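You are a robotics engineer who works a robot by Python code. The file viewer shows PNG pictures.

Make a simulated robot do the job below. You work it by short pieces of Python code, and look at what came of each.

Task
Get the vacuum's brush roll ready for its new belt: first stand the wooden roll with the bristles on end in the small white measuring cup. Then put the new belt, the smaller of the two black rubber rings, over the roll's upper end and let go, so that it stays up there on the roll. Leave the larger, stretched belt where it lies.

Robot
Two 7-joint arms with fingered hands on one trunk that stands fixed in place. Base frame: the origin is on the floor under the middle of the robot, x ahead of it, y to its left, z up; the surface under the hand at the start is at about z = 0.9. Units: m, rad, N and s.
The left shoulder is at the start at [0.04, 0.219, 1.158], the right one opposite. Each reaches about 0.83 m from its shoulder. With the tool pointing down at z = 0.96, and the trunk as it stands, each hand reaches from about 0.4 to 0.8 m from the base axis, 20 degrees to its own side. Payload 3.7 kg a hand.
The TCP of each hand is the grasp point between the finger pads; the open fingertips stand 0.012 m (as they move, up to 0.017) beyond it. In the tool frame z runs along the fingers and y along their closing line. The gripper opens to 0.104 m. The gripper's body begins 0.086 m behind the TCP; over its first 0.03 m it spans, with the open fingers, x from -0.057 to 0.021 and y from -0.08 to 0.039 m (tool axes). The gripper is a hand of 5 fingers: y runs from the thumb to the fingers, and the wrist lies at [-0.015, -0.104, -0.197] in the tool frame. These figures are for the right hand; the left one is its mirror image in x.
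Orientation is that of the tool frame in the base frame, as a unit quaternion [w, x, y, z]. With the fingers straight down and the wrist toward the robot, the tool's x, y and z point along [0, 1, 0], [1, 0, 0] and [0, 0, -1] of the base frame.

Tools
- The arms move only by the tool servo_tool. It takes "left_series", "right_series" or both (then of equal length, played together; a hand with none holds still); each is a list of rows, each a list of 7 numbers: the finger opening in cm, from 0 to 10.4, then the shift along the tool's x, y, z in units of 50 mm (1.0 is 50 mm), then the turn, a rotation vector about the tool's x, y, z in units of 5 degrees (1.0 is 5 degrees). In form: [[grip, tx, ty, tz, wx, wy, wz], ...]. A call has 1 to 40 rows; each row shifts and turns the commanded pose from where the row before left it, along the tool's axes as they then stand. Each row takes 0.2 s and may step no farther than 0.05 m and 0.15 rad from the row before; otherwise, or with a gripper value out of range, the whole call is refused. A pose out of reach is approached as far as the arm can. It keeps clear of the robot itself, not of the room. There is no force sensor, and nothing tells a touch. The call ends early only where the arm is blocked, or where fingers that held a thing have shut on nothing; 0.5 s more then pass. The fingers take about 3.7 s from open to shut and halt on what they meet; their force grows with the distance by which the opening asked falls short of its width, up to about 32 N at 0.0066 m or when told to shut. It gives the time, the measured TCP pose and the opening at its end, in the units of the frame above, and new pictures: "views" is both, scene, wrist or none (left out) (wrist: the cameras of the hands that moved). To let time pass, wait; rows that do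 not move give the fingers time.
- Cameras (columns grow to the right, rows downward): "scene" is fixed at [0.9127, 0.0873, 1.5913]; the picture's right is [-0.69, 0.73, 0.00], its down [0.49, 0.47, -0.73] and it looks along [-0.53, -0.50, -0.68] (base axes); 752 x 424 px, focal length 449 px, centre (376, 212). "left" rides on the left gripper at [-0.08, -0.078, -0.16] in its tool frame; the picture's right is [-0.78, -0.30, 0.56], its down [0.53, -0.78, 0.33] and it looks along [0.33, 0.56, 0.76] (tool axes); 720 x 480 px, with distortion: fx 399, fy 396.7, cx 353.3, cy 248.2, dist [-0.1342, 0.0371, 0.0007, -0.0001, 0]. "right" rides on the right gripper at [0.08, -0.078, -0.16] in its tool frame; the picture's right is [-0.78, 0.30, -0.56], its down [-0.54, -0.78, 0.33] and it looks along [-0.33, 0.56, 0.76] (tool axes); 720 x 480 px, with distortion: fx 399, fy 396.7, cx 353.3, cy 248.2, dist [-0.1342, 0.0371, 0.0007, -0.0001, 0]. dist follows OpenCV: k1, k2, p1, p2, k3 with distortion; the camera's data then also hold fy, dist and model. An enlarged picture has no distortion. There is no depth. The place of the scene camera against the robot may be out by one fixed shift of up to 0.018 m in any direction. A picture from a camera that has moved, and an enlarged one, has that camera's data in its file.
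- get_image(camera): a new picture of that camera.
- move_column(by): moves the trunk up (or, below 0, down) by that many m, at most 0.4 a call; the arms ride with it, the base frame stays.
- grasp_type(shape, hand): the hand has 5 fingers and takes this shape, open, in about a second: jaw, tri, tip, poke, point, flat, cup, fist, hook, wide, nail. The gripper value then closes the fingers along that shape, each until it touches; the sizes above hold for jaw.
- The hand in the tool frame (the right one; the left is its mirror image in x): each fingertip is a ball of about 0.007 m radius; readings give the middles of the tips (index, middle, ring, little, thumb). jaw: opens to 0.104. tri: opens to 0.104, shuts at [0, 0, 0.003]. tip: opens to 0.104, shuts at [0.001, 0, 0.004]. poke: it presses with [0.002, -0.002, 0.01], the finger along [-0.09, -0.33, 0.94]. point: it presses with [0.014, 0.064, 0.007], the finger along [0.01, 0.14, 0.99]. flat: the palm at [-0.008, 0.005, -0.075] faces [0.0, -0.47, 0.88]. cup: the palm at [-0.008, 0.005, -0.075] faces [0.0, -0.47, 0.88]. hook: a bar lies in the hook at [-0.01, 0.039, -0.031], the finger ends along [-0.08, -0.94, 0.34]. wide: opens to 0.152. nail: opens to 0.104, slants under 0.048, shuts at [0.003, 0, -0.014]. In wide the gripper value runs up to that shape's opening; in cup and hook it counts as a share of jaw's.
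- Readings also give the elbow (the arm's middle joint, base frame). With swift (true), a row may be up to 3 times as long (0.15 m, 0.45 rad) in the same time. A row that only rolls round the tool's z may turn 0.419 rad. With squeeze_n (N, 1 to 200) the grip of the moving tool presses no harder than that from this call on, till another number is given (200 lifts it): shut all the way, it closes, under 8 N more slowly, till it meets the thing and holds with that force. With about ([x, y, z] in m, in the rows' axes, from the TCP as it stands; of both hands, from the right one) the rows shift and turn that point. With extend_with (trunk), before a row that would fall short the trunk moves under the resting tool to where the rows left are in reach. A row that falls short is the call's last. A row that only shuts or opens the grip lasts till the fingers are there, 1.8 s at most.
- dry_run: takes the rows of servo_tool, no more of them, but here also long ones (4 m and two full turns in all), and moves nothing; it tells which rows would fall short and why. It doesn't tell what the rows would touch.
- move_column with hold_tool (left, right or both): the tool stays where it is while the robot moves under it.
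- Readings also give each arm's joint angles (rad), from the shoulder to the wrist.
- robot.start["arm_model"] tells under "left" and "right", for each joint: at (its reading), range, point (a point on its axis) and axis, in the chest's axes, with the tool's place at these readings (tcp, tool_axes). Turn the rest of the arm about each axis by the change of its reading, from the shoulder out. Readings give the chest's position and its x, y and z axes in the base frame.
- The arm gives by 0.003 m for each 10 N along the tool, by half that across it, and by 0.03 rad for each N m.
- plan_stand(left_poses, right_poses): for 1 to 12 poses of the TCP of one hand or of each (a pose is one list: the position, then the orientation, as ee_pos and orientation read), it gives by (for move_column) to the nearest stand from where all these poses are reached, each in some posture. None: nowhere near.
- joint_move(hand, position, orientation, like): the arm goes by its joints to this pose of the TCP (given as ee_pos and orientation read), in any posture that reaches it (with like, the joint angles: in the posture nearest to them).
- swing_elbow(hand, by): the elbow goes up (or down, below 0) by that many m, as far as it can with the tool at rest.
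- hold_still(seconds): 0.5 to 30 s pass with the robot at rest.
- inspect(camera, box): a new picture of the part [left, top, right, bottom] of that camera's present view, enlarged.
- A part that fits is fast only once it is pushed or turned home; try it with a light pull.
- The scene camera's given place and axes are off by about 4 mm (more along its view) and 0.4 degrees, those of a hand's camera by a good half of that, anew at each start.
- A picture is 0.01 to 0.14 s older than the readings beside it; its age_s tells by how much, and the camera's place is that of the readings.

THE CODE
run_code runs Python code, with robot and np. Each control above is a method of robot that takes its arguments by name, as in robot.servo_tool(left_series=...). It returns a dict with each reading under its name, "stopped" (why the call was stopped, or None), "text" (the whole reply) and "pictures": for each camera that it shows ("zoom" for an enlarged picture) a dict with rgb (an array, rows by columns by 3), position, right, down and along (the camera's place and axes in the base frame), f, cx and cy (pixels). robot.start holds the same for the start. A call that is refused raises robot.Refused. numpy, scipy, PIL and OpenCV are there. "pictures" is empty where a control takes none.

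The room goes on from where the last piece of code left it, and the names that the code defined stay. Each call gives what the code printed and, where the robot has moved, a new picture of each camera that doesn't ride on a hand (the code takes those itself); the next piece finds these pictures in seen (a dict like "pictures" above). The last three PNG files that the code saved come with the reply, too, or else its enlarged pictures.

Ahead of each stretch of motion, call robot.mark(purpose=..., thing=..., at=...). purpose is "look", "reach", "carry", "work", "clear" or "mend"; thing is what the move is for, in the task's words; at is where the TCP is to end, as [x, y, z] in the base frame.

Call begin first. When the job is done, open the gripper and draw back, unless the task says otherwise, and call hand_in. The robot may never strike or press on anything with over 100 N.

Request:
begin()

```text
The code runs in /workdir/runs/start0.
t: 0.0
left_ee_pos: [0.422, -0.0643, 1.2231]
left_orientation: [0.0, 0.708, 0.707, 0.001]
left_gripper_width: 0.1036
left_shape: jaw
left_fingertips: [[-0.0049, 0.0579, 0.0029], [0.0108, 0.0593, 0.0045], [0.0273, 0.0597, -0.0001], [0.0438, 0.0575, -0.0192], [0.0002, -0.0596, 0.0024]]
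left_joint angles: [2.208, 0.119, -1.417, 1.546, 1.557, -1.723, 1.426]
left_elbow: [0.2925, 0.2365, 1.3501]
right_ee_pos: [0.296, -0.4236, 1.2528]
right_orientation: [0.0, 0.707, 0.707, 0.0]
right_gripper_width: 0.1038
right_shape: jaw
right_fingertips: [[0.0057, 0.0583, 0.0034], [-0.0112, 0.0596, 0.0046], [-0.0282, 0.0591, -0.0003], [-0.0429, 0.057, -0.0192], [0.0007, -0.0589, 0.0021]]
right_joint angles: [0.656, 1.885, 0.222, 1.869, 1.941, -1.689, 0.353]
right_elbow: [-0.0091, -0.5188, 1.2535]
trunk travel left (down, up): [-0.395, 0.077]
chest position: [0.0011, -0.0026, 1.1569]
chest axes: [[1.0, 0.0, -0.0008], [0.0, 1.0, 0.0022], [0.0008, -0.0022, 1.0]]
at 0 s; pictures: scene
```

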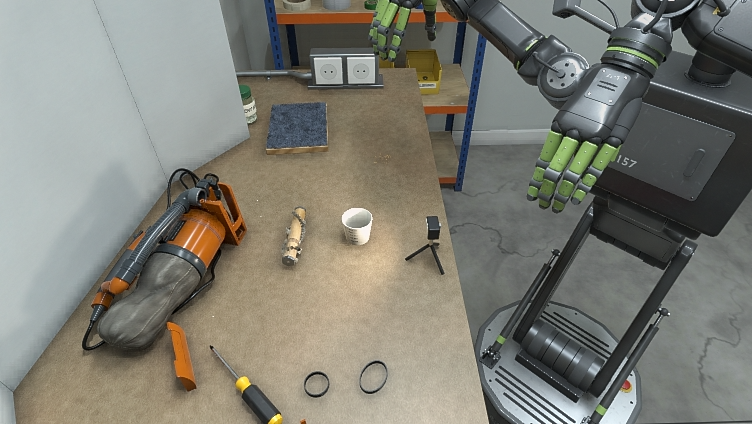

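```python
from PIL import Image
import json
print({k:(v if k not in('pictures','text') else '') for k,v in robot.start.items()})
S=robot.start['pictures']['scene']
print({k:v for k,v in S.items() if k!='rgb'})
def sv(p,n): Image.fromarray(np.asarray(p['rgb']).astype('uint8')).save(n)
z1=robot.inspect(camera='scene',box=[265,185,395,285])['pictures']['zoom'];sv(z1,'z1.png')
z2=robot.inspect(camera='scene',box=[290,340,410,415])['pictures']['zoom'];sv(z2,'z2.png')
print({k:v for k,v in z1.items() if k!='rgb'},z1['rgb'].shape)
l=robot.get_image(camera='left')['pictures']['left'];sv(l,'l.png')
r=robot.get_image(camera='right')['pictures']['right']
```

```text
{'stopped': None, 'text': '', 't': 0.0, 'left_ee_pos': [0.422, -0.0643, 1.2231], 'left_orientation': [0.0, 0.708, 0.707, 0.001], 'left_gripper_width': 0.1036, 'left_shape': 'jaw', 'left_fingertips': [[-0.0049, 0.0579, 0.0029], [0.0108, 0.0593, 0.0045], [0.0273, 0.0597, -0.0001], [0.0438, 0.0575, -0.0192], [0.0002, -0.0596, 0.0024]], 'left_joint angles': [2.208, 0.119, -1.417, 1.546, 1.557, -1.723, 1.426], 'left_elbow': [0.2925, 0.2365, 1.3501], 'right_ee_pos': [0.296, -0.4236, 1.2528], 'right_orientation': [0.0, 0.707, 0.707, 0.0], 'right_gripper_width': 0.1038, 'right_shape': 'jaw', 'right_fingertips': [[0.0057, 0.0583, 0.0034], [-0.0112, 0.0596, 0.0046], [-0.0282, 0.0591, -0.0003], [-0.0429, 0.057, -0.0192], [0.0007, -0.0589, 0.0021]], 'right_joint angles': [0.656, 1.885, 0.222, 1.869, 1.941, -1.689, 0.353], 'right_elbow': [-0.0091, -0.5188, 1.2535], 'trunk travel left (down, up)': [-0.395, 0.077], 'chest position': [0.0011, -0.0026, 1.1569], 'chest axes': [[1.0, 0.0, -0.0008], [0.0, 1.0, 0.0022], [0.0008, -0.0022, 1.0]], 'pictures': '', 'arm_model': {'left': {'at': [2.20732, 0.11921, -1.41721, 1.54584, 1.55771, -1.72212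, 1.42558], 'range': [[-1.15192, 2.96706], [-0.40143, 2.56563], [-2.56563, 2.56563], [0.03491, 2.51327], [-2.86234, 2.86234], [-2.00713, 2.00713], [-3.00197, 3.00197]], 'point': [[0.0391, 0.1532, 0.0003], [0.0391, 0.2217, 0.0001], [0.1151, 0.2331, 0.0563], [0.2923, 0.2402, 0.1913], [0.3105, 0.1515, 0.2227], [0.3151, -0.0431, 0.2645], [0.3483, -0.0432, 0.2206]], 'axis': [[0.0, -1.0, 0.0022], [-0.595, 0.0018, 0.8037], [-0.798, -0.1202, -0.5905], [0.6026, -0.1536, -0.7831], [-0.0234, 0.9775, -0.2098], [-0.7897, -0.1467, -0.5957], [-0.6025, 0.0026, 0.7981]], 'slides': [False, False, False, False, False, False, False], 'tcp': [0.4197, -0.0587, 0.0674], 'tool_axes': [[-0.0001, 1.0, -0.0033], [1.0, 0.0001, 0.0008], [0.0008, -0.0033, -1.0]]}, 'right': {'at': [0.65572, 1.88565, 0.22235, 1.86995, 1.94011, -1.68896, 0.35343], 'range': [[-1.15192, 2.96706], [-0.40143, 2.56563], [-2.56563, 2.56563], [0.03491, 2.51327], [-2.86234, 2.86234], [-2.00713, 2.00713], [-3.00197, 3.00197]], 'point': [[0.0391, -0.1481, 0.0009], [0.0391, -0.2166, 0.0011], [0.0211, -0.307, 0.0246], [-0.0079, -0.5166, 0.0948], [0.0552, -0.5019, 0.1653], [0.189, -0.4328, 0.2956], [0.2221, -0.433, 0.2518]], 'axis': [[0.0, -1.0, 0.0022], [-0.7922, -0.0013, -0.6103], [-0.189, -0.9503, 0.2474], [-0.7407, 0.3033, 0.5994], [0.6718, 0.3469, 0.6545], [0.2762, -0.9371, 0.2133], [0.6033, -0.0037, -0.7975]], 'slides': [False, False, False, False, False, False, False], 'tcp': [0.2938, -0.4187, 0.0985], 'tool_axes': [[-0.0002, 1.0, -0.0048], [1.0, 0.0002, 0.0019], [0.0019, -0.0048, -1.0]]}}}
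{'position': array([0.9127, 0.0873, 1.5913]), 'right': array([-0.6873,  0.7264,  0.    ]), 'down': array([ 0.4945,  0.4678, -0.7326]), 'along': array([-0.5321, -0.5035, -0.6807]), 'f': 449.3, 'cx': 376.0, 'cy': 212.0, 'age_s': 0.088}
{'position': array([0.9127, 0.0873, 1.5913]), 'right': array([-0.6873,  0.7264,  0.    ]), 'down': array([ 0.4945,  0.4678, -0.7326]), 'along': array([-0.5321, -0.5035, -0.6807]), 'f': 1905.2, 'cx': 571.0, 'cy': 114.5, 'age_s': 0.088} (424, 752, 3)
at 0 s; pictures: z1.png, z2.png, l.png
```

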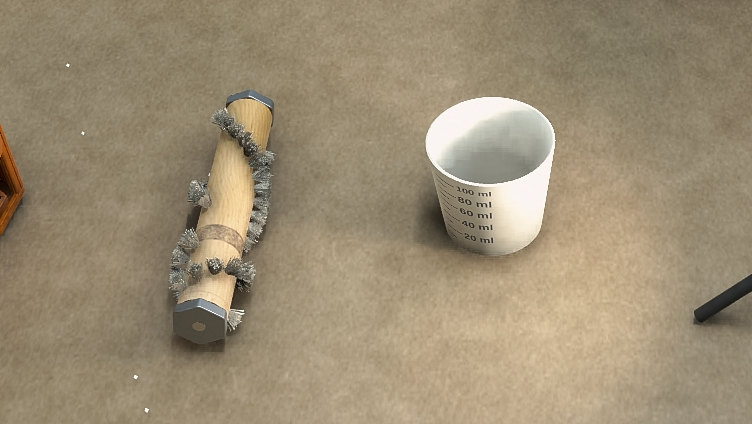

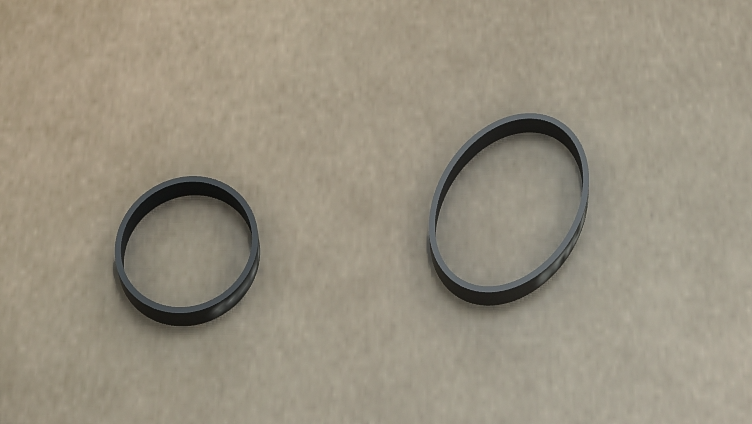

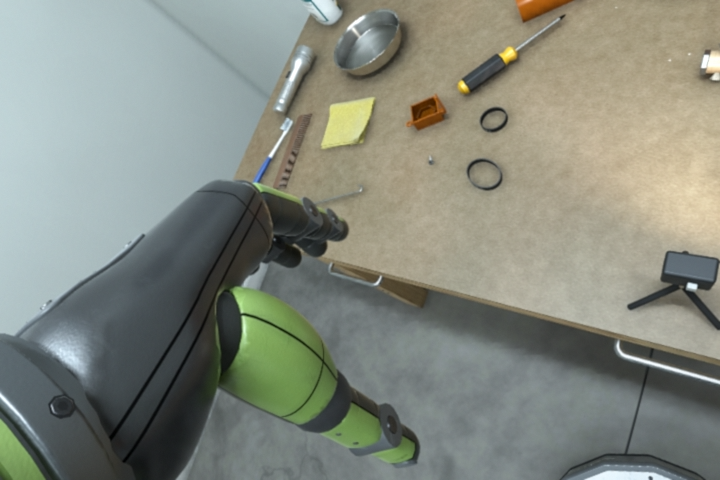

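```python
import cv2
from scipy.spatial.transform import Rotation as Rot
sv(r,'r.png')
def ray(p,u,v):
    if 'dist' in p and p.get('dist') is not None:
        K=np.array([[p['f'],0,p['cx']],[0,p.get('fy',p['f']),p['cy']],[0,0,1]])
        x,y=cv2.undistortPoints(np.array([[[u,v]]],float),K,np.array(p['dist'],float))[0,0]
    else:
        x=(u-p['cx'])/p['f'];y=(v-p['cy'])/p['f']
    d=np.array(p['along'])+x*np.array(p['right'])+y*np.array(p['down'])
    return np.array(p['position']),d/np.linalg.norm(d)
def onz(p,u,v,z):
    o,d=ray(p,u,v);return o+d*(z-o[2])/d[2]
def proj(p,X):
    X=np.atleast_2d(X)-np.array(p['position'])
    c=np.stack([X@np.array(p['right']),X@np.array(p['down']),X@np.array(p['along'])],1)
    K=np.array([[p['f'],0,p['cx']],[0,p.get('fy',p['f']),p['cy']],[0,0,1.]])
    return cv2.projectPoints(c,np.zeros(3),np.zeros(3),K,np.array(p.get('dist',[0,0,0,0,0]),float))[0][:,0]
def tri(*obs):
    A=np.zeros((3,3));b=np.zeros(3);rs=[]
    for p,u,v in obs:
        o,d=ray(p,u,v);M=np.eye(3)-np.outer(d,d);A+=M;b+=M@o;rs.append((o,M))
    X=np.linalg.solve(A,b);return X,[float(np.linalg.norm(M@(X-o))) for o,M in rs]
np.set_printoptions(precision=4,suppress=True)
print({k:v for k,v in l.items() if k!='rgb'})
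print({k:v for k,v in r.items() if k!='rgb'})
print(tri((z2,187,244),(l,493.5,118)),tri((z2,509,202),(l,484.5,173)))
for n,(u,v) in dict(e1=(199,326),e2=(250,105),cupb=(490,220),cupt=(490,141)).items(): print(n,onz(z1,u,v,.9),onz(z1,u,v,.915),onz(z1,u,v,.96))
z3=robot.inspect(camera='left',box=[450,90,540,200])['pictures']['zoom'];sv(z3,'z3.png')
```

```text
{'position': array([ 0.3438, -0.146 ,  1.3827]), 'right': array([-0.2973, -0.7758, -0.5566]), 'down': array([-0.777 ,  0.5353, -0.3312]), 'along': array([ 0.5548,  0.334 , -0.7619]), 'f': 399.0, 'cx': 353.3, 'cy': 248.2, 'fy': 396.7, 'dist': array([-0.1342,  0.0371,  0.0007, -0.0001,  0.    ]), 'model': 'radial', 'age_s': 0.048}
{'position': array([ 0.2166, -0.3437,  1.4138]), 'right': array([ 0.2967, -0.7752,  0.5577]), 'down': array([-0.7764, -0.5358, -0.3318]), 'along': array([ 0.556 , -0.3344, -0.7609]), 'f': 399.0, 'cx': 353.3, 'cy': 248.2, 'fy': 396.7, 'dist': array([-0.1342,  0.0371,  0.0007, -0.0001,  0.    ]), 'model': 'radial', 'age_s': 0.049}
(array([ 0.7344, -0.2141,  0.9125]), [0.0031972792615249644, 0.003197279261524903]) (array([ 0.664 , -0.1582,  0.9123]), [0.003913909382828405, 0.003913909382828376])
e1 [ 0.6015 -0.451   0.9   ] [ 0.6083 -0.4393  0.915 ] [ 0.6285 -0.4043  0.96  ]
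e2 [ 0.4851 -0.5541  0.9   ] [ 0.4944 -0.5402  0.915 ] [ 0.5222 -0.4985  0.96  ]
cupb [ 0.457  -0.4001  0.9   ] [ 0.4668 -0.3895  0.915 ] [ 0.4965 -0.3578  0.96  ]
cupt [ 0.4164 -0.4409  0.9   ] [ 0.4272 -0.4294  0.915 ] [ 0.4595 -0.395   0.96  ]
at 0 s; pictures: r.png, z3.png
```

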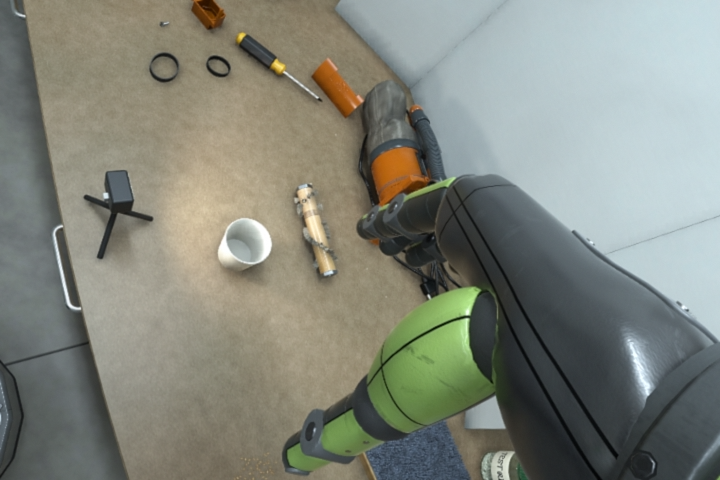

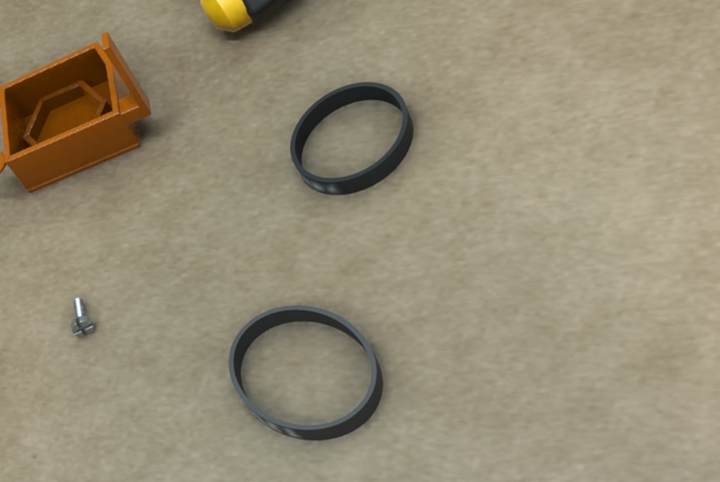

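```python
z4=robot.inspect(camera='right',box=[205,175,355,285])['pictures']['zoom'];sv(z4,'z4.png')
z5=robot.inspect(camera='right',box=[135,10,255,95])['pictures']['zoom'];sv(z5,'z5.png')
z6=robot.inspect(camera='scene',box=[265,200,325,272])['pictures']['zoom'];sv(z6,'z6.png')
```

```text
at 0 s; pictures: z4.png, z5.png, z6.png
```

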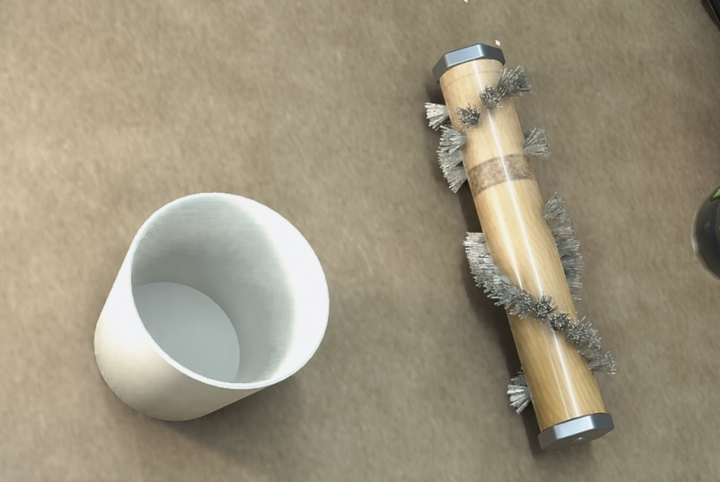

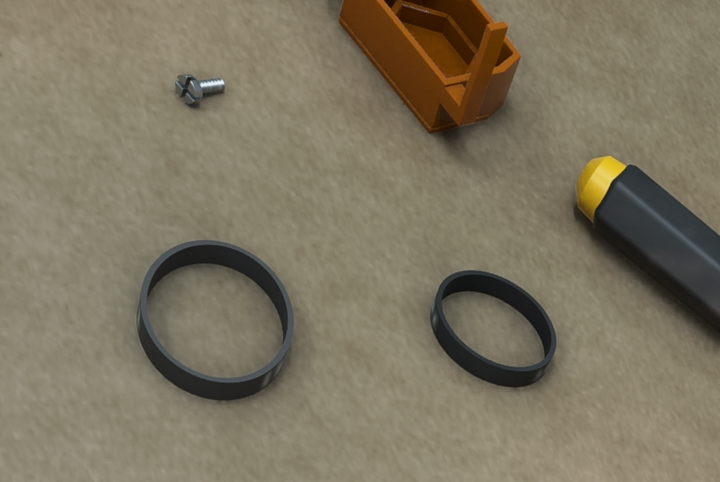

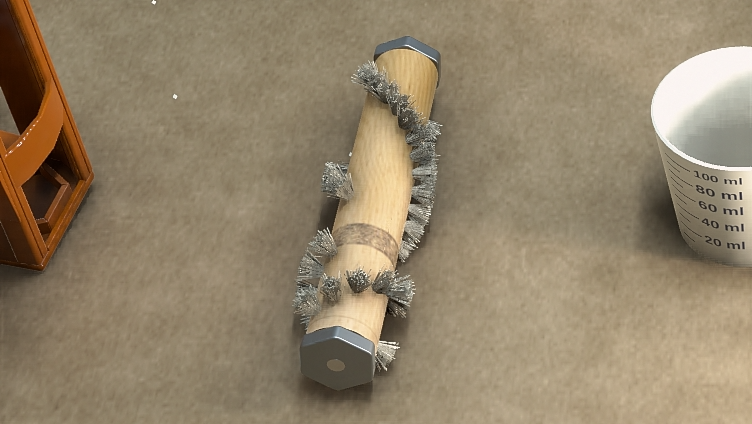

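```python
from scipy.optimize import least_squares
print('small',tri((z3,350,132),(z5,495.5,320.5)))
print('large',tri((z3,303,367),(z5,217,311)))
print('screw',tri((z3,82,327),(z5,186,88)))
print('small s',tri((z2,187,244),(z5,495.5,320.5)))
print('cup',tri((z1,490,141),(z4,230,290)))
def circ(c,rad,n=200):
    a=np.linspace(0,2*np.pi,n);return np.array(c)+rad*np.stack([np.cos(a),np.sin(a),0*a],1)
def fitc(p,pts,z):
    P=np.array([onz(p,u,v,z) for u,v in pts])[:,:2]
    s=least_squares(lambda x:np.linalg.norm(P-x[:2],axis=1)-x[2],[*P.mean(0),.02]);return s.x,np.abs(s.fun).max()
rim4=[(210,192.5),(131,270),(329,305),(240,389),(160,207),(290,222),(300,367),(160,352)]
rim1=[(426,143),(555,138),(492,97),(488,185),(445,111),(535,108),(445,174),(536,171)]
for z in (.95,.955,.96,.965,.97): print(z,fitc(z4,rim4,z),fitc(z1,rim1,z))
b2=[(114,250),(259,238),(192,176),(182,312),(137,199),(241,195),(134,295),(238,290)]
b3=[(291,153),(409,110),(366,82),(333,182)]
b5=[(436,299),(556,342),(470,270),(522,371)]
for z in (.905,.91,.915): print(z,fitc(z2,b2,z),fitc(z3,b3,z),fitc(z5,b5,z))
for z in (.9,.905): print(fitc(z4,[(95,345),(103,381),(130,409),(176,421)],z),fitc(z1,[(447,232),(465,250),(493,256),(525,247),(540,231)],z))
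for z in (.915,.92,.925): print('A',onz(z6,336,365,z),onz(z4,467,58,z),'B',onz(z4,578,438,z),onz(z6,407,62,z))
```

```text
small (array([ 0.7396, -0.2179,  0.9091]), [0.000729214094044984, 0.0007292140940449617])
large (array([ 0.6694, -0.1614,  0.9083]), [0.00013830287903472663, 0.00013830287903471086])
screw (array([ 0.7413, -0.1078,  0.9053]), [9.218826807173119e-05, 9.21882680716622e-05])
small s (array([ 0.7352, -0.2153,  0.9114]), [0.004217660757529584, 0.004217660757529598])
cup (array([ 0.4608, -0.3996,  0.9607]), [0.004606628627271352, 0.004606628627271263])
0.95 (array([ 0.4702, -0.4054,  0.0314]), np.float64(0.0008839688315707972)) (array([ 0.4516, -0.403 ,  0.0313]), np.float64(0.000297001332651467))
0.955 (array([ 0.4674, -0.4047,  0.0311]), np.float64(0.0008744391978033998)) (array([ 0.4552, -0.3992,  0.031 ]), np.float64(0.0002946857131968343))
0.96 (array([ 0.4647, -0.4041,  0.0307]), np.float64(0.0008649095641880926)) (array([ 0.4588, -0.3954,  0.0308]), np.float64(0.0002923700937404912))
0.965 (array([ 0.462 , -0.4034,  0.0304]), np.float64(0.0008553799303839156)) (array([ 0.4624, -0.3916,  0.0305]), np.float64(0.00029005447426301914))
0.97 (array([ 0.4592, -0.4027,  0.0301]), np.float64(0.0008458502966102316)) (array([ 0.466 , -0.3877,  0.0303]), np.float64(0.0002877388547898735))
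0.905 (array([ 0.7317, -0.2143,  0.0202]), np.float64(0.0004155653245812227)) (array([ 0.7425, -0.218 ,  0.0199]), np.float64(0.00013054748735411015)) (array([ 0.7454, -0.2174,  0.0201]), np.float64(5.0245917155140873e-05))
0.91 (array([ 0.733 , -0.2121,  0.02  ]), np.float64(0.0004125377471358056)) (array([ 0.7384, -0.2172,  0.0197]), np.float64(0.00012918107001852128)) (array([ 0.7402, -0.2186,  0.0199]), np.float64(4.975214829919597e-05))
0.915 (array([ 0.7343, -0.2099,  0.0199]), np.float64(0.00040951016964326306)) (array([ 0.7342, -0.2165,  0.0195]), np.float64(0.00012781465267729455)) (array([ 0.735 , -0.2199,  0.0197]), np.float64(4.925837946449796e-05))
(array([ 0.464 , -0.4042,  0.0223]), np.float64(7.454486344243144e-05)) (array([ 0.4558, -0.3986,  0.0245]), np.float64(5.352394928741233e-05))
(array([ 0.4616, -0.4036,  0.0221]), np.float64(7.381943654609022e-05)) (array([ 0.4591, -0.3951,  0.0244]), np.float64(5.3136823974338915e-05))
A [ 0.6085 -0.4392  0.915 ] [ 0.6256 -0.4425  0.915 ] B [ 0.5126 -0.542   0.915 ] [ 0.496  -0.5383  0.915 ]
A [ 0.6108 -0.4353  0.92  ] [ 0.6215 -0.4415  0.92  ] B [ 0.5096 -0.54    0.92  ] [ 0.4991 -0.5337  0.92  ]
A [ 0.613  -0.4314  0.925 ] [ 0.6174 -0.4406  0.925 ] B [ 0.5067 -0.538   0.925 ] [ 0.5022 -0.5291  0.925 ]
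at 0 s; pictures: none, as the robot has not moved
```

```python
def zoom(cam,box,name=None,k=1):
    p=robot.inspect(camera=cam,box=[int(round(b)) for b in box])['pictures']['zoom']
    if name:
        im=Image.fromarray(np.asarray(p['rgb']).astype('uint8'))
        if k!=1: im=im.resize((im.width*k,im.height*k),Image.LANCZOS)
        im.save(name)
    return p
z7=zoom('right',[265,177,355,237],'z7.png')
z8=zoom('left',[660,42,720,90],'z8.png')
z9=zoom('scene',[270,232,315,270],'z9.png')
print('tripod top',tri((S,433,219),(r,116,176)),tri((S,433,222),(l,692,258)))
```

```text
tripod top (array([ 0.4102, -0.2469,  1.0216]), [0.001822340939521891, 0.001822340939521772]) (array([ 0.4146, -0.2463,  1.0207]), [0.0048663144366978125, 0.004866314436697855])
at 0 s; pictures: z7.png, z8.png, z9.png
```

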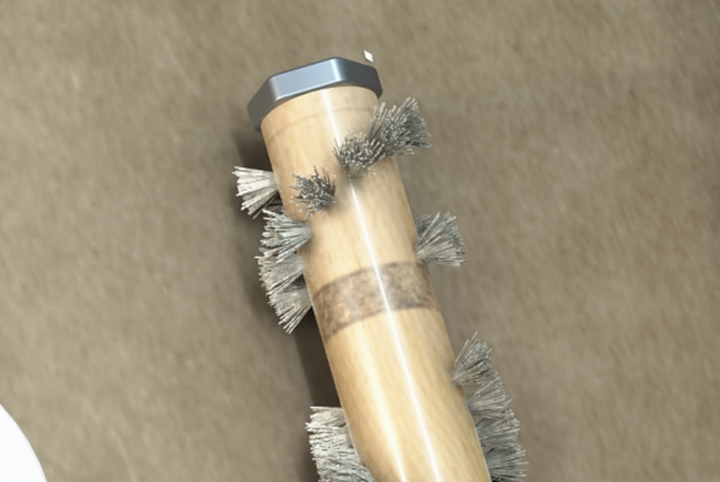

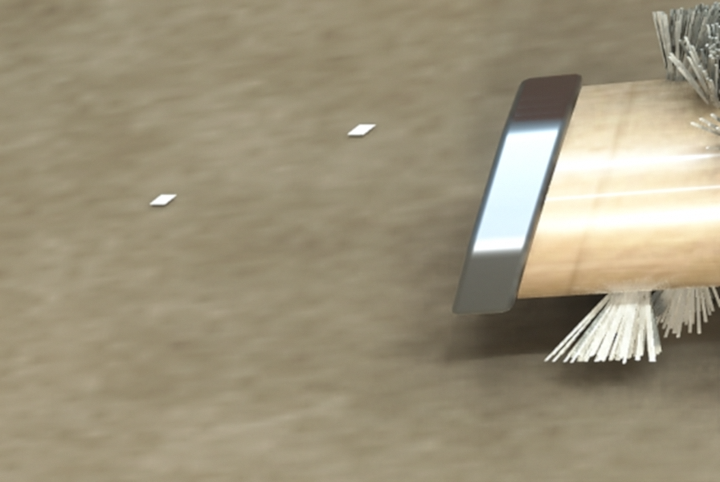

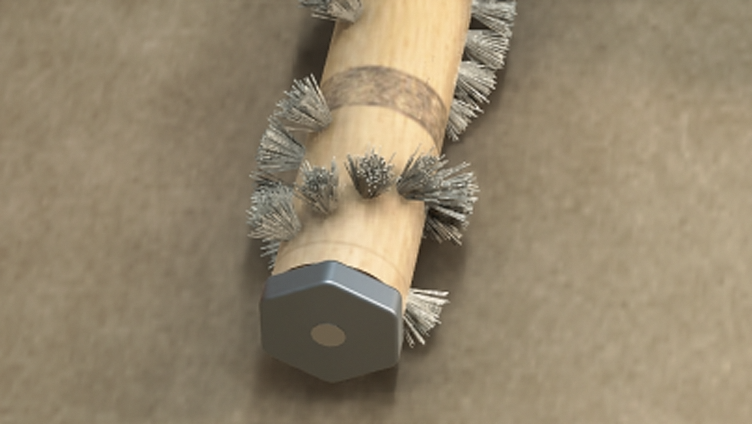

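```python
# scene shift
pts=[(np.array([0.7396,-0.2179,0.9091]),(z2,187,244)),(np.array([0.6694,-0.1614,0.9083]),(z2,509,202))]
def sh(p,s): q=dict(p);q['position']=np.array(p['position'])+s;return q
def res(s):
    o=[]
    for X,(p,u,v) in pts: o+=list((proj(sh(p,s),X)[0]-[u,v])/p['f'])
    o+=tri((sh(z1,s),490,141),(z4,229,290))[1]
    o+=tri((sh(z9,s),327,334),(z8,487,195),(z7,312,95))[1]
    return np.r_[o,s*0.03]
ss=least_squares(res,[0.005,-0.005,0]);SS=ss.x;print(SS,ss.fun)
print('cup',tri((sh(z1,SS),490,141),(z4,229,290)))
A,e=tri((sh(z9,SS),327,334),(z8,487,195),(z7,312,95));print('A',A,e,tri((z8,487,195),(z7,312,95)))
print('specks',tri((z8,361,130),(sh(z1,SS),135.5,377)),tri((z8,361,130),(z7,368,56)),tri((z8,163,200),(sh(z1,SS),146.5,410)))
print('B',tri((z4,578,438),(sh(z6,SS),408,62)))
def linedist(p,u,v,a,d):
    o,w=ray(p,u,v);n=np.cross(w,d);n/=np.linalg.norm(n);return (a-o)@n
sil=[(z7,262,132),(z7,378,100),(z7,326,343),(z7,442,314),(z4,540,428),(z4,604,408),(z8,590,85),(z8,530,298),(sh(z9,SS),273,268),(sh(z9,SS),409,290),(sh(z6,SS),437,80),(sh(z6,SS),360,120)]
def res(x):
    a=np.array([.617,x[0],x[1]]);b=np.array([.508,x[2],x[3]]);d=(a-b)/np.linalg.norm(a-b)
    return [abs(linedist(p,u,v,a,d))-x[4] for p,u,v in sil]
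s=least_squares(res,[-.441,.92,-.539,.92,.013]);print(s.x,s.fun)
a=np.array([.617,s.x[0],s.x[1]]);b=np.array([.508,s.x[2],s.x[3]]);d=(a-b)/np.linalg.norm(a-b)
print('hex',[linedist(*o,a,d) for o in [(z8,527,78),(z8,455,312),(z7,248,115),(z7,380,85),(sh(z9,SS),260,330),(sh(z9,SS),402,340)]])
print('bristle',[linedist(*o,a,d) for o in [(z8,600,361),(z7,237,190),(z7,430,140),(z7,465,245),(z7,260,280)]])
```

```text
[ 0.0058 -0.0079 -0.0051] [ 0.0006 -0.0005  0.0004  0.0003  0.0008  0.0008  0.001   0.0026  0.0025
  0.0002 -0.0002 -0.0002]
cup (array([ 0.4658, -0.4035,  0.9554]), [0.0007621257003427412, 0.0007621257003429609])
A [ 0.6194 -0.4404  0.9187] [0.0009867224794927497, 0.002582182023269196, 0.002501595286234801] (array([ 0.6262, -0.4441,  0.9096]), [0.0012871762168838055, 0.0012871762168837721])
specks (array([ 0.6497, -0.4493,  0.9012]), [0.0013251884386394712, 0.0013251884386394886]) (array([ 0.6557, -0.4536,  0.8943]), [0.0020144187834430266, 0.0020144187834430336]) (array([ 0.658 , -0.4303,  0.9012]), [0.0012881580715670422, 0.0012881580715668676])
B (array([ 0.5082, -0.5382,  0.9206]), [0.0016092709728537623, 0.0016092709728538382])
[-0.4425  0.9192 -0.532   0.9313  0.0118] [-0.0019  0.0024 -0.0016  0.0014  0.0004 -0.0007 -0.0023  0.0025 -0.0006
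  0.0009 -0.0002 -0.0002]
hex [np.float64(-0.011191766251145837), np.float64(0.015218573773853836), np.float64(0.011571290563143192), np.float64(-0.015480294718703578), np.float64(-0.01068638373532201), np.float64(0.013498283822997113)]
bristle [np.float64(0.022375637843183506), np.float64(0.018051238326903227), np.float64(-0.021593590318537283), np.float64(-0.021712167903660456), np.float64(0.01890117353368134)]
at 0 s; pictures: none, as the robot has not moved
```

```python
from scipy.spatial.transform import Slerp
A=np.array([.620,-.441,.92]);B=np.array([.509,-.539,.92]);d=(A-B)/np.linalg.norm(A-B);up=np.array([0,0,1.])
CUP=np.array([.465,-.404]);BELT=np.array([.7396,-.218,.909])
def q2R(q): return Rot.from_quat([q[1],q[2],q[3],q[0]])
def R2q(R): x,y,z,w=R.as_quat();return [float(w),float(x),float(y),float(z)]
st=robot.start
def pose(s=None):
    s=s or st;return np.array(s['right_ee_pos']),q2R(s['right_orientation'])
def rows_from(p0,R0,seq):
    rows=[]
    for g,p,R in seq:
        t=R0.inv().apply(p-p0)/.05;w=(R0.inv()*R).as_rotvec()/np.radians(5)
        rows.append([float(g),*map(float,t),*map(float,w)]);p0,R0=p,R
    return rows
def seg(p0,R0,p1,R1,g,step=.035,ang=.12,n=None,g0=None):
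    n=n or max(1,int(np.ceil(max(np.linalg.norm(p1-p0)/step,(R0.inv()*R1).magnitude()/ang))))
    sl=Slerp([0,1],Rot.concatenate([R0,R1]))
    return [(g if g0 is None else g0+(g-g0)*t,p0+(p1-p0)*t,sl(t)) for t in np.arange(1,n+1)/n]
def Rpick(th):
    th=np.radians(th);x=np.cos(th)*d-np.sin(th)*up;z=-np.sin(th)*d-np.cos(th)*up
    return Rot.from_matrix(np.stack([x,np.cross(z,x),z],1))
def Rplace(th,yaw):
    th=np.radians(th);h=np.array([np.cos(np.radians(yaw)),np.sin(np.radians(yaw)),0])
    x=np.cos(th)*up+np.sin(th)*h;z=-np.sin(th)*up+np.cos(th)*h
    return Rot.from_matrix(np.stack([x,np.cross(z,x),z],1))
AM=robot.start['arm_model']['right']
def fk(q,s=None):
    s=s or st
    Rm=np.eye(3);t=np.zeros(3);pts=[]
    for i in range(7):
        p=np.array(AM['point'][i]);pts.append(Rm@p+t)
        Ri=Rot.from_rotvec(np.array(AM['axis'][i])*(q[i]-AM['at'][i])).as_matrix()
        t=Rm@(p-Ri@p)+t;Rm=Rm@Ri
    C=np.array(s['chest axes']).T;c=np.array(s['chest position'])
    return C@(Rm@np.array(AM['tcp'])+t)+c,Rot.from_matrix(C@Rm@np.array(AM['tool_axes']).T),[C@p+c for p in pts]
lo,hi=np.array(AM['range']).T
def ik(p,R,q0):
    def f(q):
        a,b,_=fk(q);return np.r_[(a-p)*10,(b.inv()*R).as_rotvec(),(q-q0)*.01]
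    s=least_squares(f,np.clip(q0,lo+.03,hi-.03),bounds=(lo+.02,hi-.02));return s.x,np.abs(s.fun[:6]).max()
print('table edge',onz(sh(S,SS),415,68,.9),onz(sh(S,SS),445,215,.9),onz(sh(S,SS),488,420,.9))
p0,R0=pose();q0=np.array(st['right_joint angles'])
for th in (0,15):
    G=A-.033*d
    qg,e=ik(G,Rpick(th),q0);print('pick',th,qg,e,fk(qg)[2][3])
    for yaw in (10,25,42):
        P=np.r_[CUP,1.018]
        qp,e=ik(P,Rplace(th,yaw),qg);print('  place',yaw,qp,round(e,4),fk(qp)[2][3],fk(qp)[2][5])
        seq=[(7,G+.1*up,Rpick(th)),(7,G,Rpick(th)),(7,G+.1*up,Rpick(th)),(7,P+.085*up,Rplace(th,yaw)),(7,P,Rplace(th,yaw))]
        print('  ',robot.dry_run(right_series=rows_from(p0,R0,seq))['text'])
```

```text
table edge [-0.2361 -0.8292  0.9   ] [ 0.2836 -0.3098  0.9   ] [0.5993 0.0081 0.9   ]
pick 0 [ 0.9631  0.8139 -0.6461  1.3143  0.4841 -1.5306  1.0003] 0.00017355438625633494 [ 0.2353 -0.4414  1.0412]
  place 10 [-0.0018 -0.131   0.567   2.2979  0.16   -0.6721  1.3351] 0.0001 [ 0.0566 -0.1884  0.8416] [ 0.2526 -0.3354  1.003 ]
   every row is in reach
right fingertips at the last pose, as now bent (base frame): [[0.477, -0.46, 1.026], [0.478, -0.461, 1.009], [0.474, -0.462, 0.992], [0.455, -0.463, 0.977], [0.456, -0.345, 1.02]]
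  place 25 [-0.0686  0.0947  0.6451  2.2205  0.6829 -0.7205  1.1507] 0.0001 [ 0.0346 -0.2612  0.8425] [ 0.2421 -0.3927  1.003 ]
   every row is in reach
right fingertips at the last pose, as now bent (base frame): [[0.491, -0.455, 1.026], [0.493, -0.455, 1.009], [0.489, -0.457, 0.992], [0.471, -0.463, 0.977], [0.441, -0.349, 1.02]]
  place 42 [ 0.7144  1.7113 -1.375   2.0444  1.8731  0.6999  1.1497] 0.0005 [ 0.0268 -0.536   1.1788] [ 0.2486 -0.4585  1.003 ]
   every row is in reach
right fingertips at the last pose, as now bent (base frame): [[0.505, -0.445, 1.026], [0.507, -0.445, 1.009], [0.504, -0.447, 0.992], [0.488, -0.459, 0.977], [0.426, -0.358, 1.02]]
pick 15 [ 1.1122  0.71   -0.8273  1.1481  0.386  -1.6541  0.9009] 0.00023062144301904484 [ 0.2705 -0.4147  1.0589]
  place 10 [ 0.0534  0.0452  0.4855  2.3792  0.0028 -1.0848  1.4245] 0.0002 [ 0.0748 -0.2428  0.8425] [ 0.2554 -0.3349  1.0546]
   every row is in reach
right fingertips at the last pose, as now bent (base frame): [[0.479, -0.46, 1.025], [0.475, -0.462, 1.008], [0.467, -0.463, 0.993], [0.445, -0.465, 0.983], [0.456, -0.345, 1.019]]
  place 25 [ 2.1587  1.8342 -2.4814  2.3008 -0.19   -0.7743  2.982 ] 0.0011 [-0.0098 -0.5286  1.105 ] [ 0.2447 -0.3915  1.0548]
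   every row is in reach
right fingertips at the last pose, as now bent (base frame): [[0.493, -0.454, 1.025], [0.49, -0.457, 1.008], [0.483, -0.46, 0.993], [0.462, -0.468, 0.983], [0.441, -0.349, 1.019]]
  place 42 [ 0.7341  1.8024 -1.2536  2.1206  2.2605  0.4237  0.7131] 0.0009 [ 0.0085 -0.5323  1.2019] [ 0.2507 -0.4567  1.0545]
   every row is in reach
right fingertips at the last pose, as now bent (base frame): [[0.506, -0.444, 1.025], [0.504, -0.447, 1.008], [0.498, -0.452, 0.993], [0.48, -0.466, 0.983], [0.426, -0.358, 1.019]]
at 0 s; pictures: scene
```

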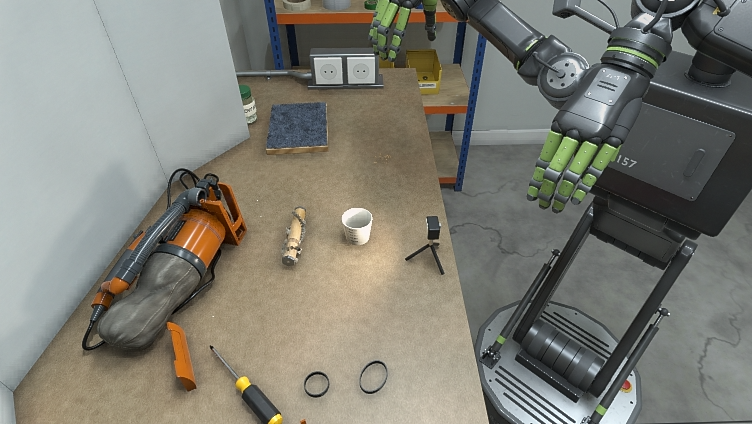

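```python
G=A-.033*d
robot.mark(purpose='reach',thing='wooden brush roll',at=G.tolist())
st=robot.grasp_type(shape='tri',hand='right');print(st['text'])
r1=robot.get_image(camera='right')['pictures']['right'];sv(r1,'r1.png')
zz=zoom('scene',[350,0,470,70],'zz.png')
```

```text
t: 0.9
left_ee_pos: [0.4215, -0.0642, 1.2232]
left_orientation: [-0.001, 0.708, 0.707, 0.0]
left_gripper_width: 0.1036
left_shape: jaw
left_fingertips: [[-0.0049, 0.0579, 0.0029], [0.0108, 0.0593, 0.0045], [0.0273, 0.0597, -0.0001], [0.0438, 0.0575, -0.0192], [0.0002, -0.0596, 0.0024]]
left_joint angles: [2.208, 0.119, -1.417, 1.546, 1.559, -1.724, 1.426]
left_elbow: [0.2925, 0.2365, 1.3501]
right_ee_pos: [0.2955, -0.4235, 1.2525]
right_orientation: [0.0, 0.707, 0.707, 0.0]
right_gripper_width: 0.1019
right_shape: tri
right_fingertips: [[0.0091, 0.0582, 0.0038], [-0.0094, 0.0587, 0.0042], [-0.0245, -0.0081, -0.0504], [-0.0375, -0.0081, -0.056], [0.0007, -0.0589, 0.0021]]
right_joint angles: [0.66, 1.883, 0.22, 1.871, 1.941, -1.691, 0.354]
right_elbow: [-0.0046, -0.5155, 1.2499]
trunk travel left (down, up): [-0.395, 0.077]
chest position: [0.0011, -0.0026, 1.1569]
chest axes: [[1.0, 0.0, -0.0007], [0.0, 1.0, 0.0022], [0.0007, -0.0022, 1.0]]
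at 1 s; pictures: scene, r1.png, zz.png
```

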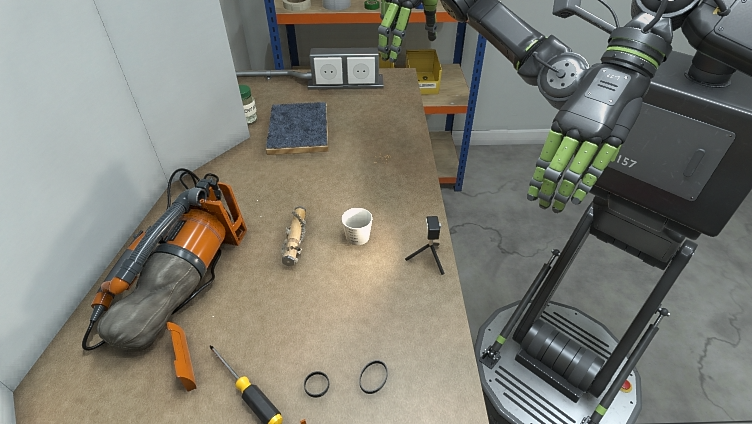

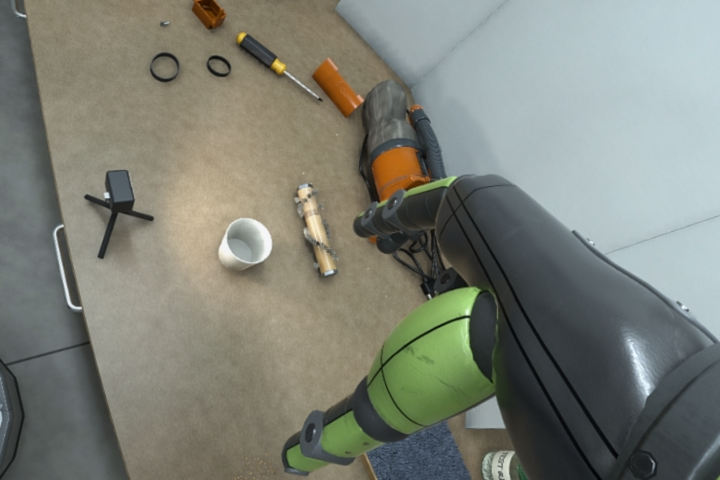

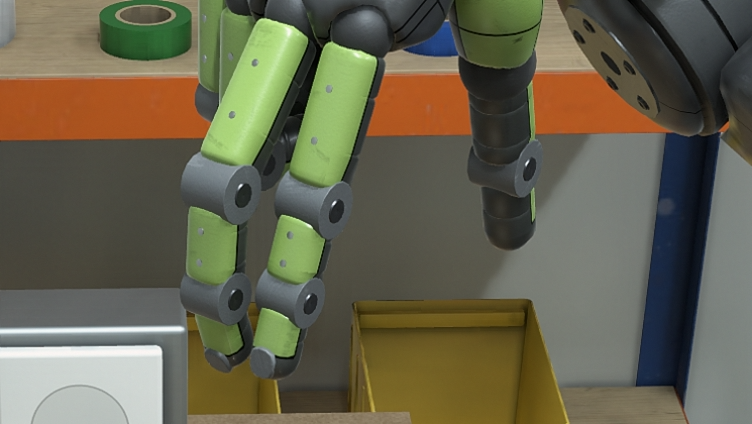

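```python
def show(s):
    print('t',s['t'],'stopped',s['stopped'],'\npos',s['right_ee_pos'],s['right_orientation'],'w',s['right_gripper_width'],'\ntips',s['right_fingertips'],'\nq',s['right_joint angles'],'elbow',s['right_elbow'],'chest',s.get('chest position'))
def go(seq,**kw):
    global st,CMD
    p0,R0=pose()
    s=robot.servo_tool(right_series=rows_from(p0,R0,seq),**kw);st={**st,**s};show(st);CMD=seq[-1]
    p,R=pose();print('err mm',(p-seq[-1][1])*1000,'deg',np.degrees((R*seq[-1][2].inv()).as_rotvec()))
    return s
def smooth(p0,R0,p1,R1,g0,g1,n,via=None):
    sl=Slerp([0,1],Rot.concatenate([R0,R1]));o=[]
    for t in np.arange(1,n+1)/n:
        u=.5*t+.5*(3*t*t-2*t**3);u=min(u,1.)
        if via is None: p=p0+(p1-p0)*u
        elif len(via)==1: p=(1-u)**2*p0+2*u*(1-u)*via[0]+u*u*p1
        else: p=(1-u)**3*p0+3*u*(1-u)**2*via[0]+3*u*u*(1-u)*via[1]+u**3*p1
        o.append((g0+(g1-g0)*u,p,sl(u)))
    return o
TH=8
G=A-.045*d;H=G+.075*up
p0,R0=pose()
seq=smooth(p0,R0,H,Rpick(TH),10.2,7.0,14,via=[H+np.array([-.03,0,.17])])
print(robot.dry_run(right_series=rows_from(p0,R0,seq))['text'])
robot.mark(purpose='reach',thing='wooden brush roll',at=G.tolist())
s=go(seq,views='wrist');r2=s['pictures']['right'];sv(r2,'r2.png')
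c=proj(r2,A-.05*d)[0];print(c)
za=zoom('right',[c[0]-135,c[1]-90,c[0]+135,c[1]+90],'za.png')
```

```text
every row is in reach
right fingertips at the last pose, as now bent (base frame): [[0.631, -0.508, 0.993], [0.618, -0.521, 0.994], [0.567, -0.476, 1.05], [0.558, -0.483, 1.058], [0.547, -0.426, 0.995]]
t 4.2 stopped None 
pos [0.5877, -0.4719, 0.9941] [0.026, 0.932, 0.354, -0.065] w 0.071 
tips [[0.0088, 0.0432, 0.0037], [-0.008, 0.0416, 0.0044], [-0.0251, -0.0072, -0.0548], [-0.0362, -0.008, -0.0623], [0.0005, -0.0417, 0.0038]] 
q [-0.923, 2.447, 0.475, 1.285, 1.541, -1.04, 1.307] elbow [0.2485, -0.4169, 1.2966] chest [0.0037, -0.0025, 1.1583]
err mm [ 1.4338 -1.117  -0.9   ] deg [-0.1263 -0.0688  0.1655]
[269.0281 342.5103]
at 4 s; pictures: scene, r2.png, za.png
```

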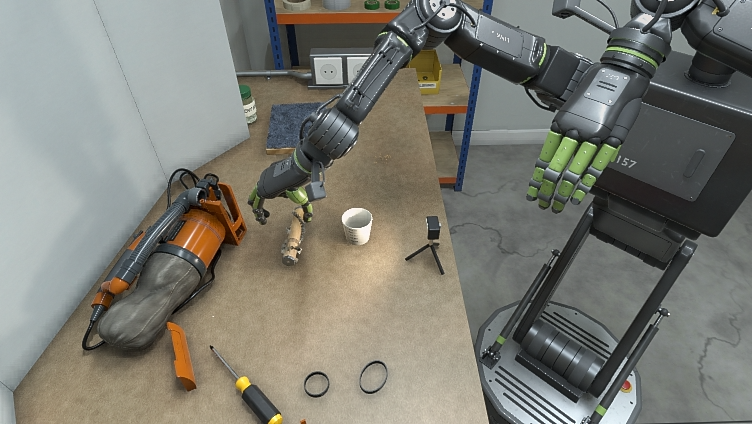

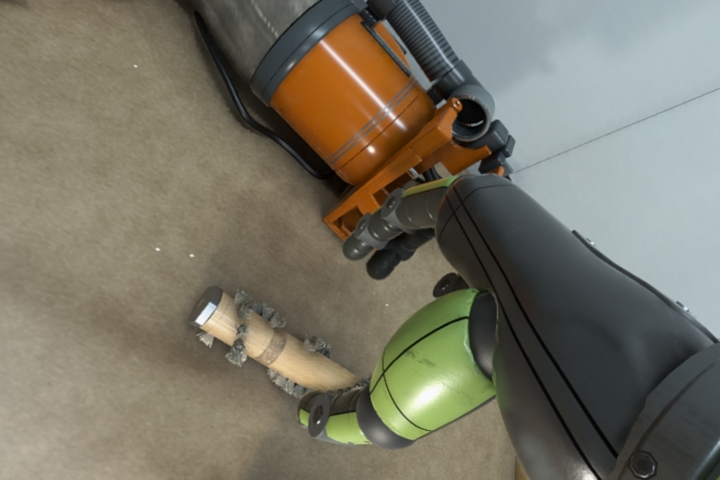

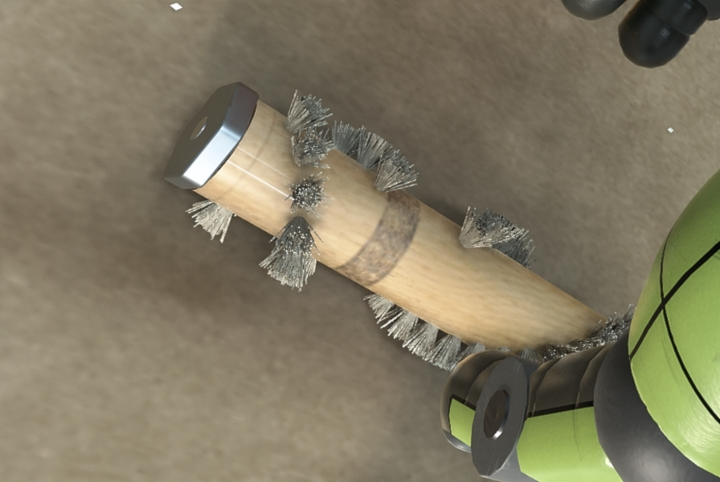

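```python
print('A',tri((za,199,127),(sh(z9,SS),327,334)),tri((za,199,127),(z7,312,95)),tri((za,199,127),(z8,487,195)),tri((za,199,127),(z7,312,95),(sh(z9,SS),327,334)))
print('speck',tri((za,176,6),(z7,368,56)),tri((za,176,6),(sh(z1,SS),135.5,377)))
sil2=[(za,195,191),(za,260,100),(za,340,273),(za,440,214),(za,590,311)]+sil[:6]+sil[8:]
def res(x):
    a=np.array([.620,x[0],x[1]]);b=np.array([.509,x[2],x[1]]);dd=(a-b)/np.linalg.norm(a-b)
    return [abs(linedist(p,u,v,a,dd))-x[3] for p,u,v in sil2]
s_=least_squares(res,[-.441,.92,-.539,.013]);print(s_.x,s_.fun)
from PIL import ImageDraw
def overlay(p,curves,name,k=2):
    im=Image.fromarray(np.asarray(p['rgb']).astype('uint8'));im=im.resize((im.width*k,im.height*k),Image.LANCZOS);D=ImageDraw.Draw(im)
    for X,col in curves:
        uv=(proj(p,np.array(X,float))+.5)*k
        if len(uv)==1: u,v=uv[0];D.ellipse([u-3,v-3,u+3,v+3],outline=col)
        else: D.line([tuple(x) for x in uv],fill=col,width=1)
    im.save(name)
n=np.array([d[1],-d[0],0])
def ringat(s,rad):
    a=np.linspace(-np.pi/2,np.pi/2,30);return A-s*d+rad*(np.outer(np.sin(a),n)+np.outer(np.cos(a),up))
cur=[(ringat(s,.012),'red') for s in np.arange(0,.151,.01)]+[([A+.012*n,B+.012*n],'cyan'),([A-.012*n,B-.012*n],'blue')]
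overlay(za,cur,'o1.png');overlay(z4,cur,'o2.png');overlay(sh(z6,SS),cur,'o3.png')
```

```text
A (array([ 0.619 , -0.44  ,  0.9198]), [0.00032173358509545206, 0.0003217335850954243]) (array([ 0.6195, -0.4418,  0.919 ]), [0.0010995959378062054, 0.0010995959378062598]) (array([ 0.6197, -0.4396,  0.9178]), [0.0014737483177502504, 0.0014737483177502874]) (array([ 0.619 , -0.4413,  0.9192]), [0.0006912284287611223, 0.001605906906818927, 0.0010756825372310122])
speck (array([ 0.6503, -0.4519,  0.9029]), [0.0008394857919841283, 0.0008394857919840191]) (array([ 0.6499, -0.4511,  0.9016]), [0.0004902268939179764, 0.0004902268939181432])
[-0.4355  0.9283 -0.5328  0.0117] [-0.0002  0.0002 -0.0003  0.0003 -0.0001  0.0004 -0.0001 -0.0003  0.0001
 -0.0001  0.     -0.0001  0.0003  0.0002 -0.0002]
at 4 s; pictures: o1.png, o2.png, o3.png
```

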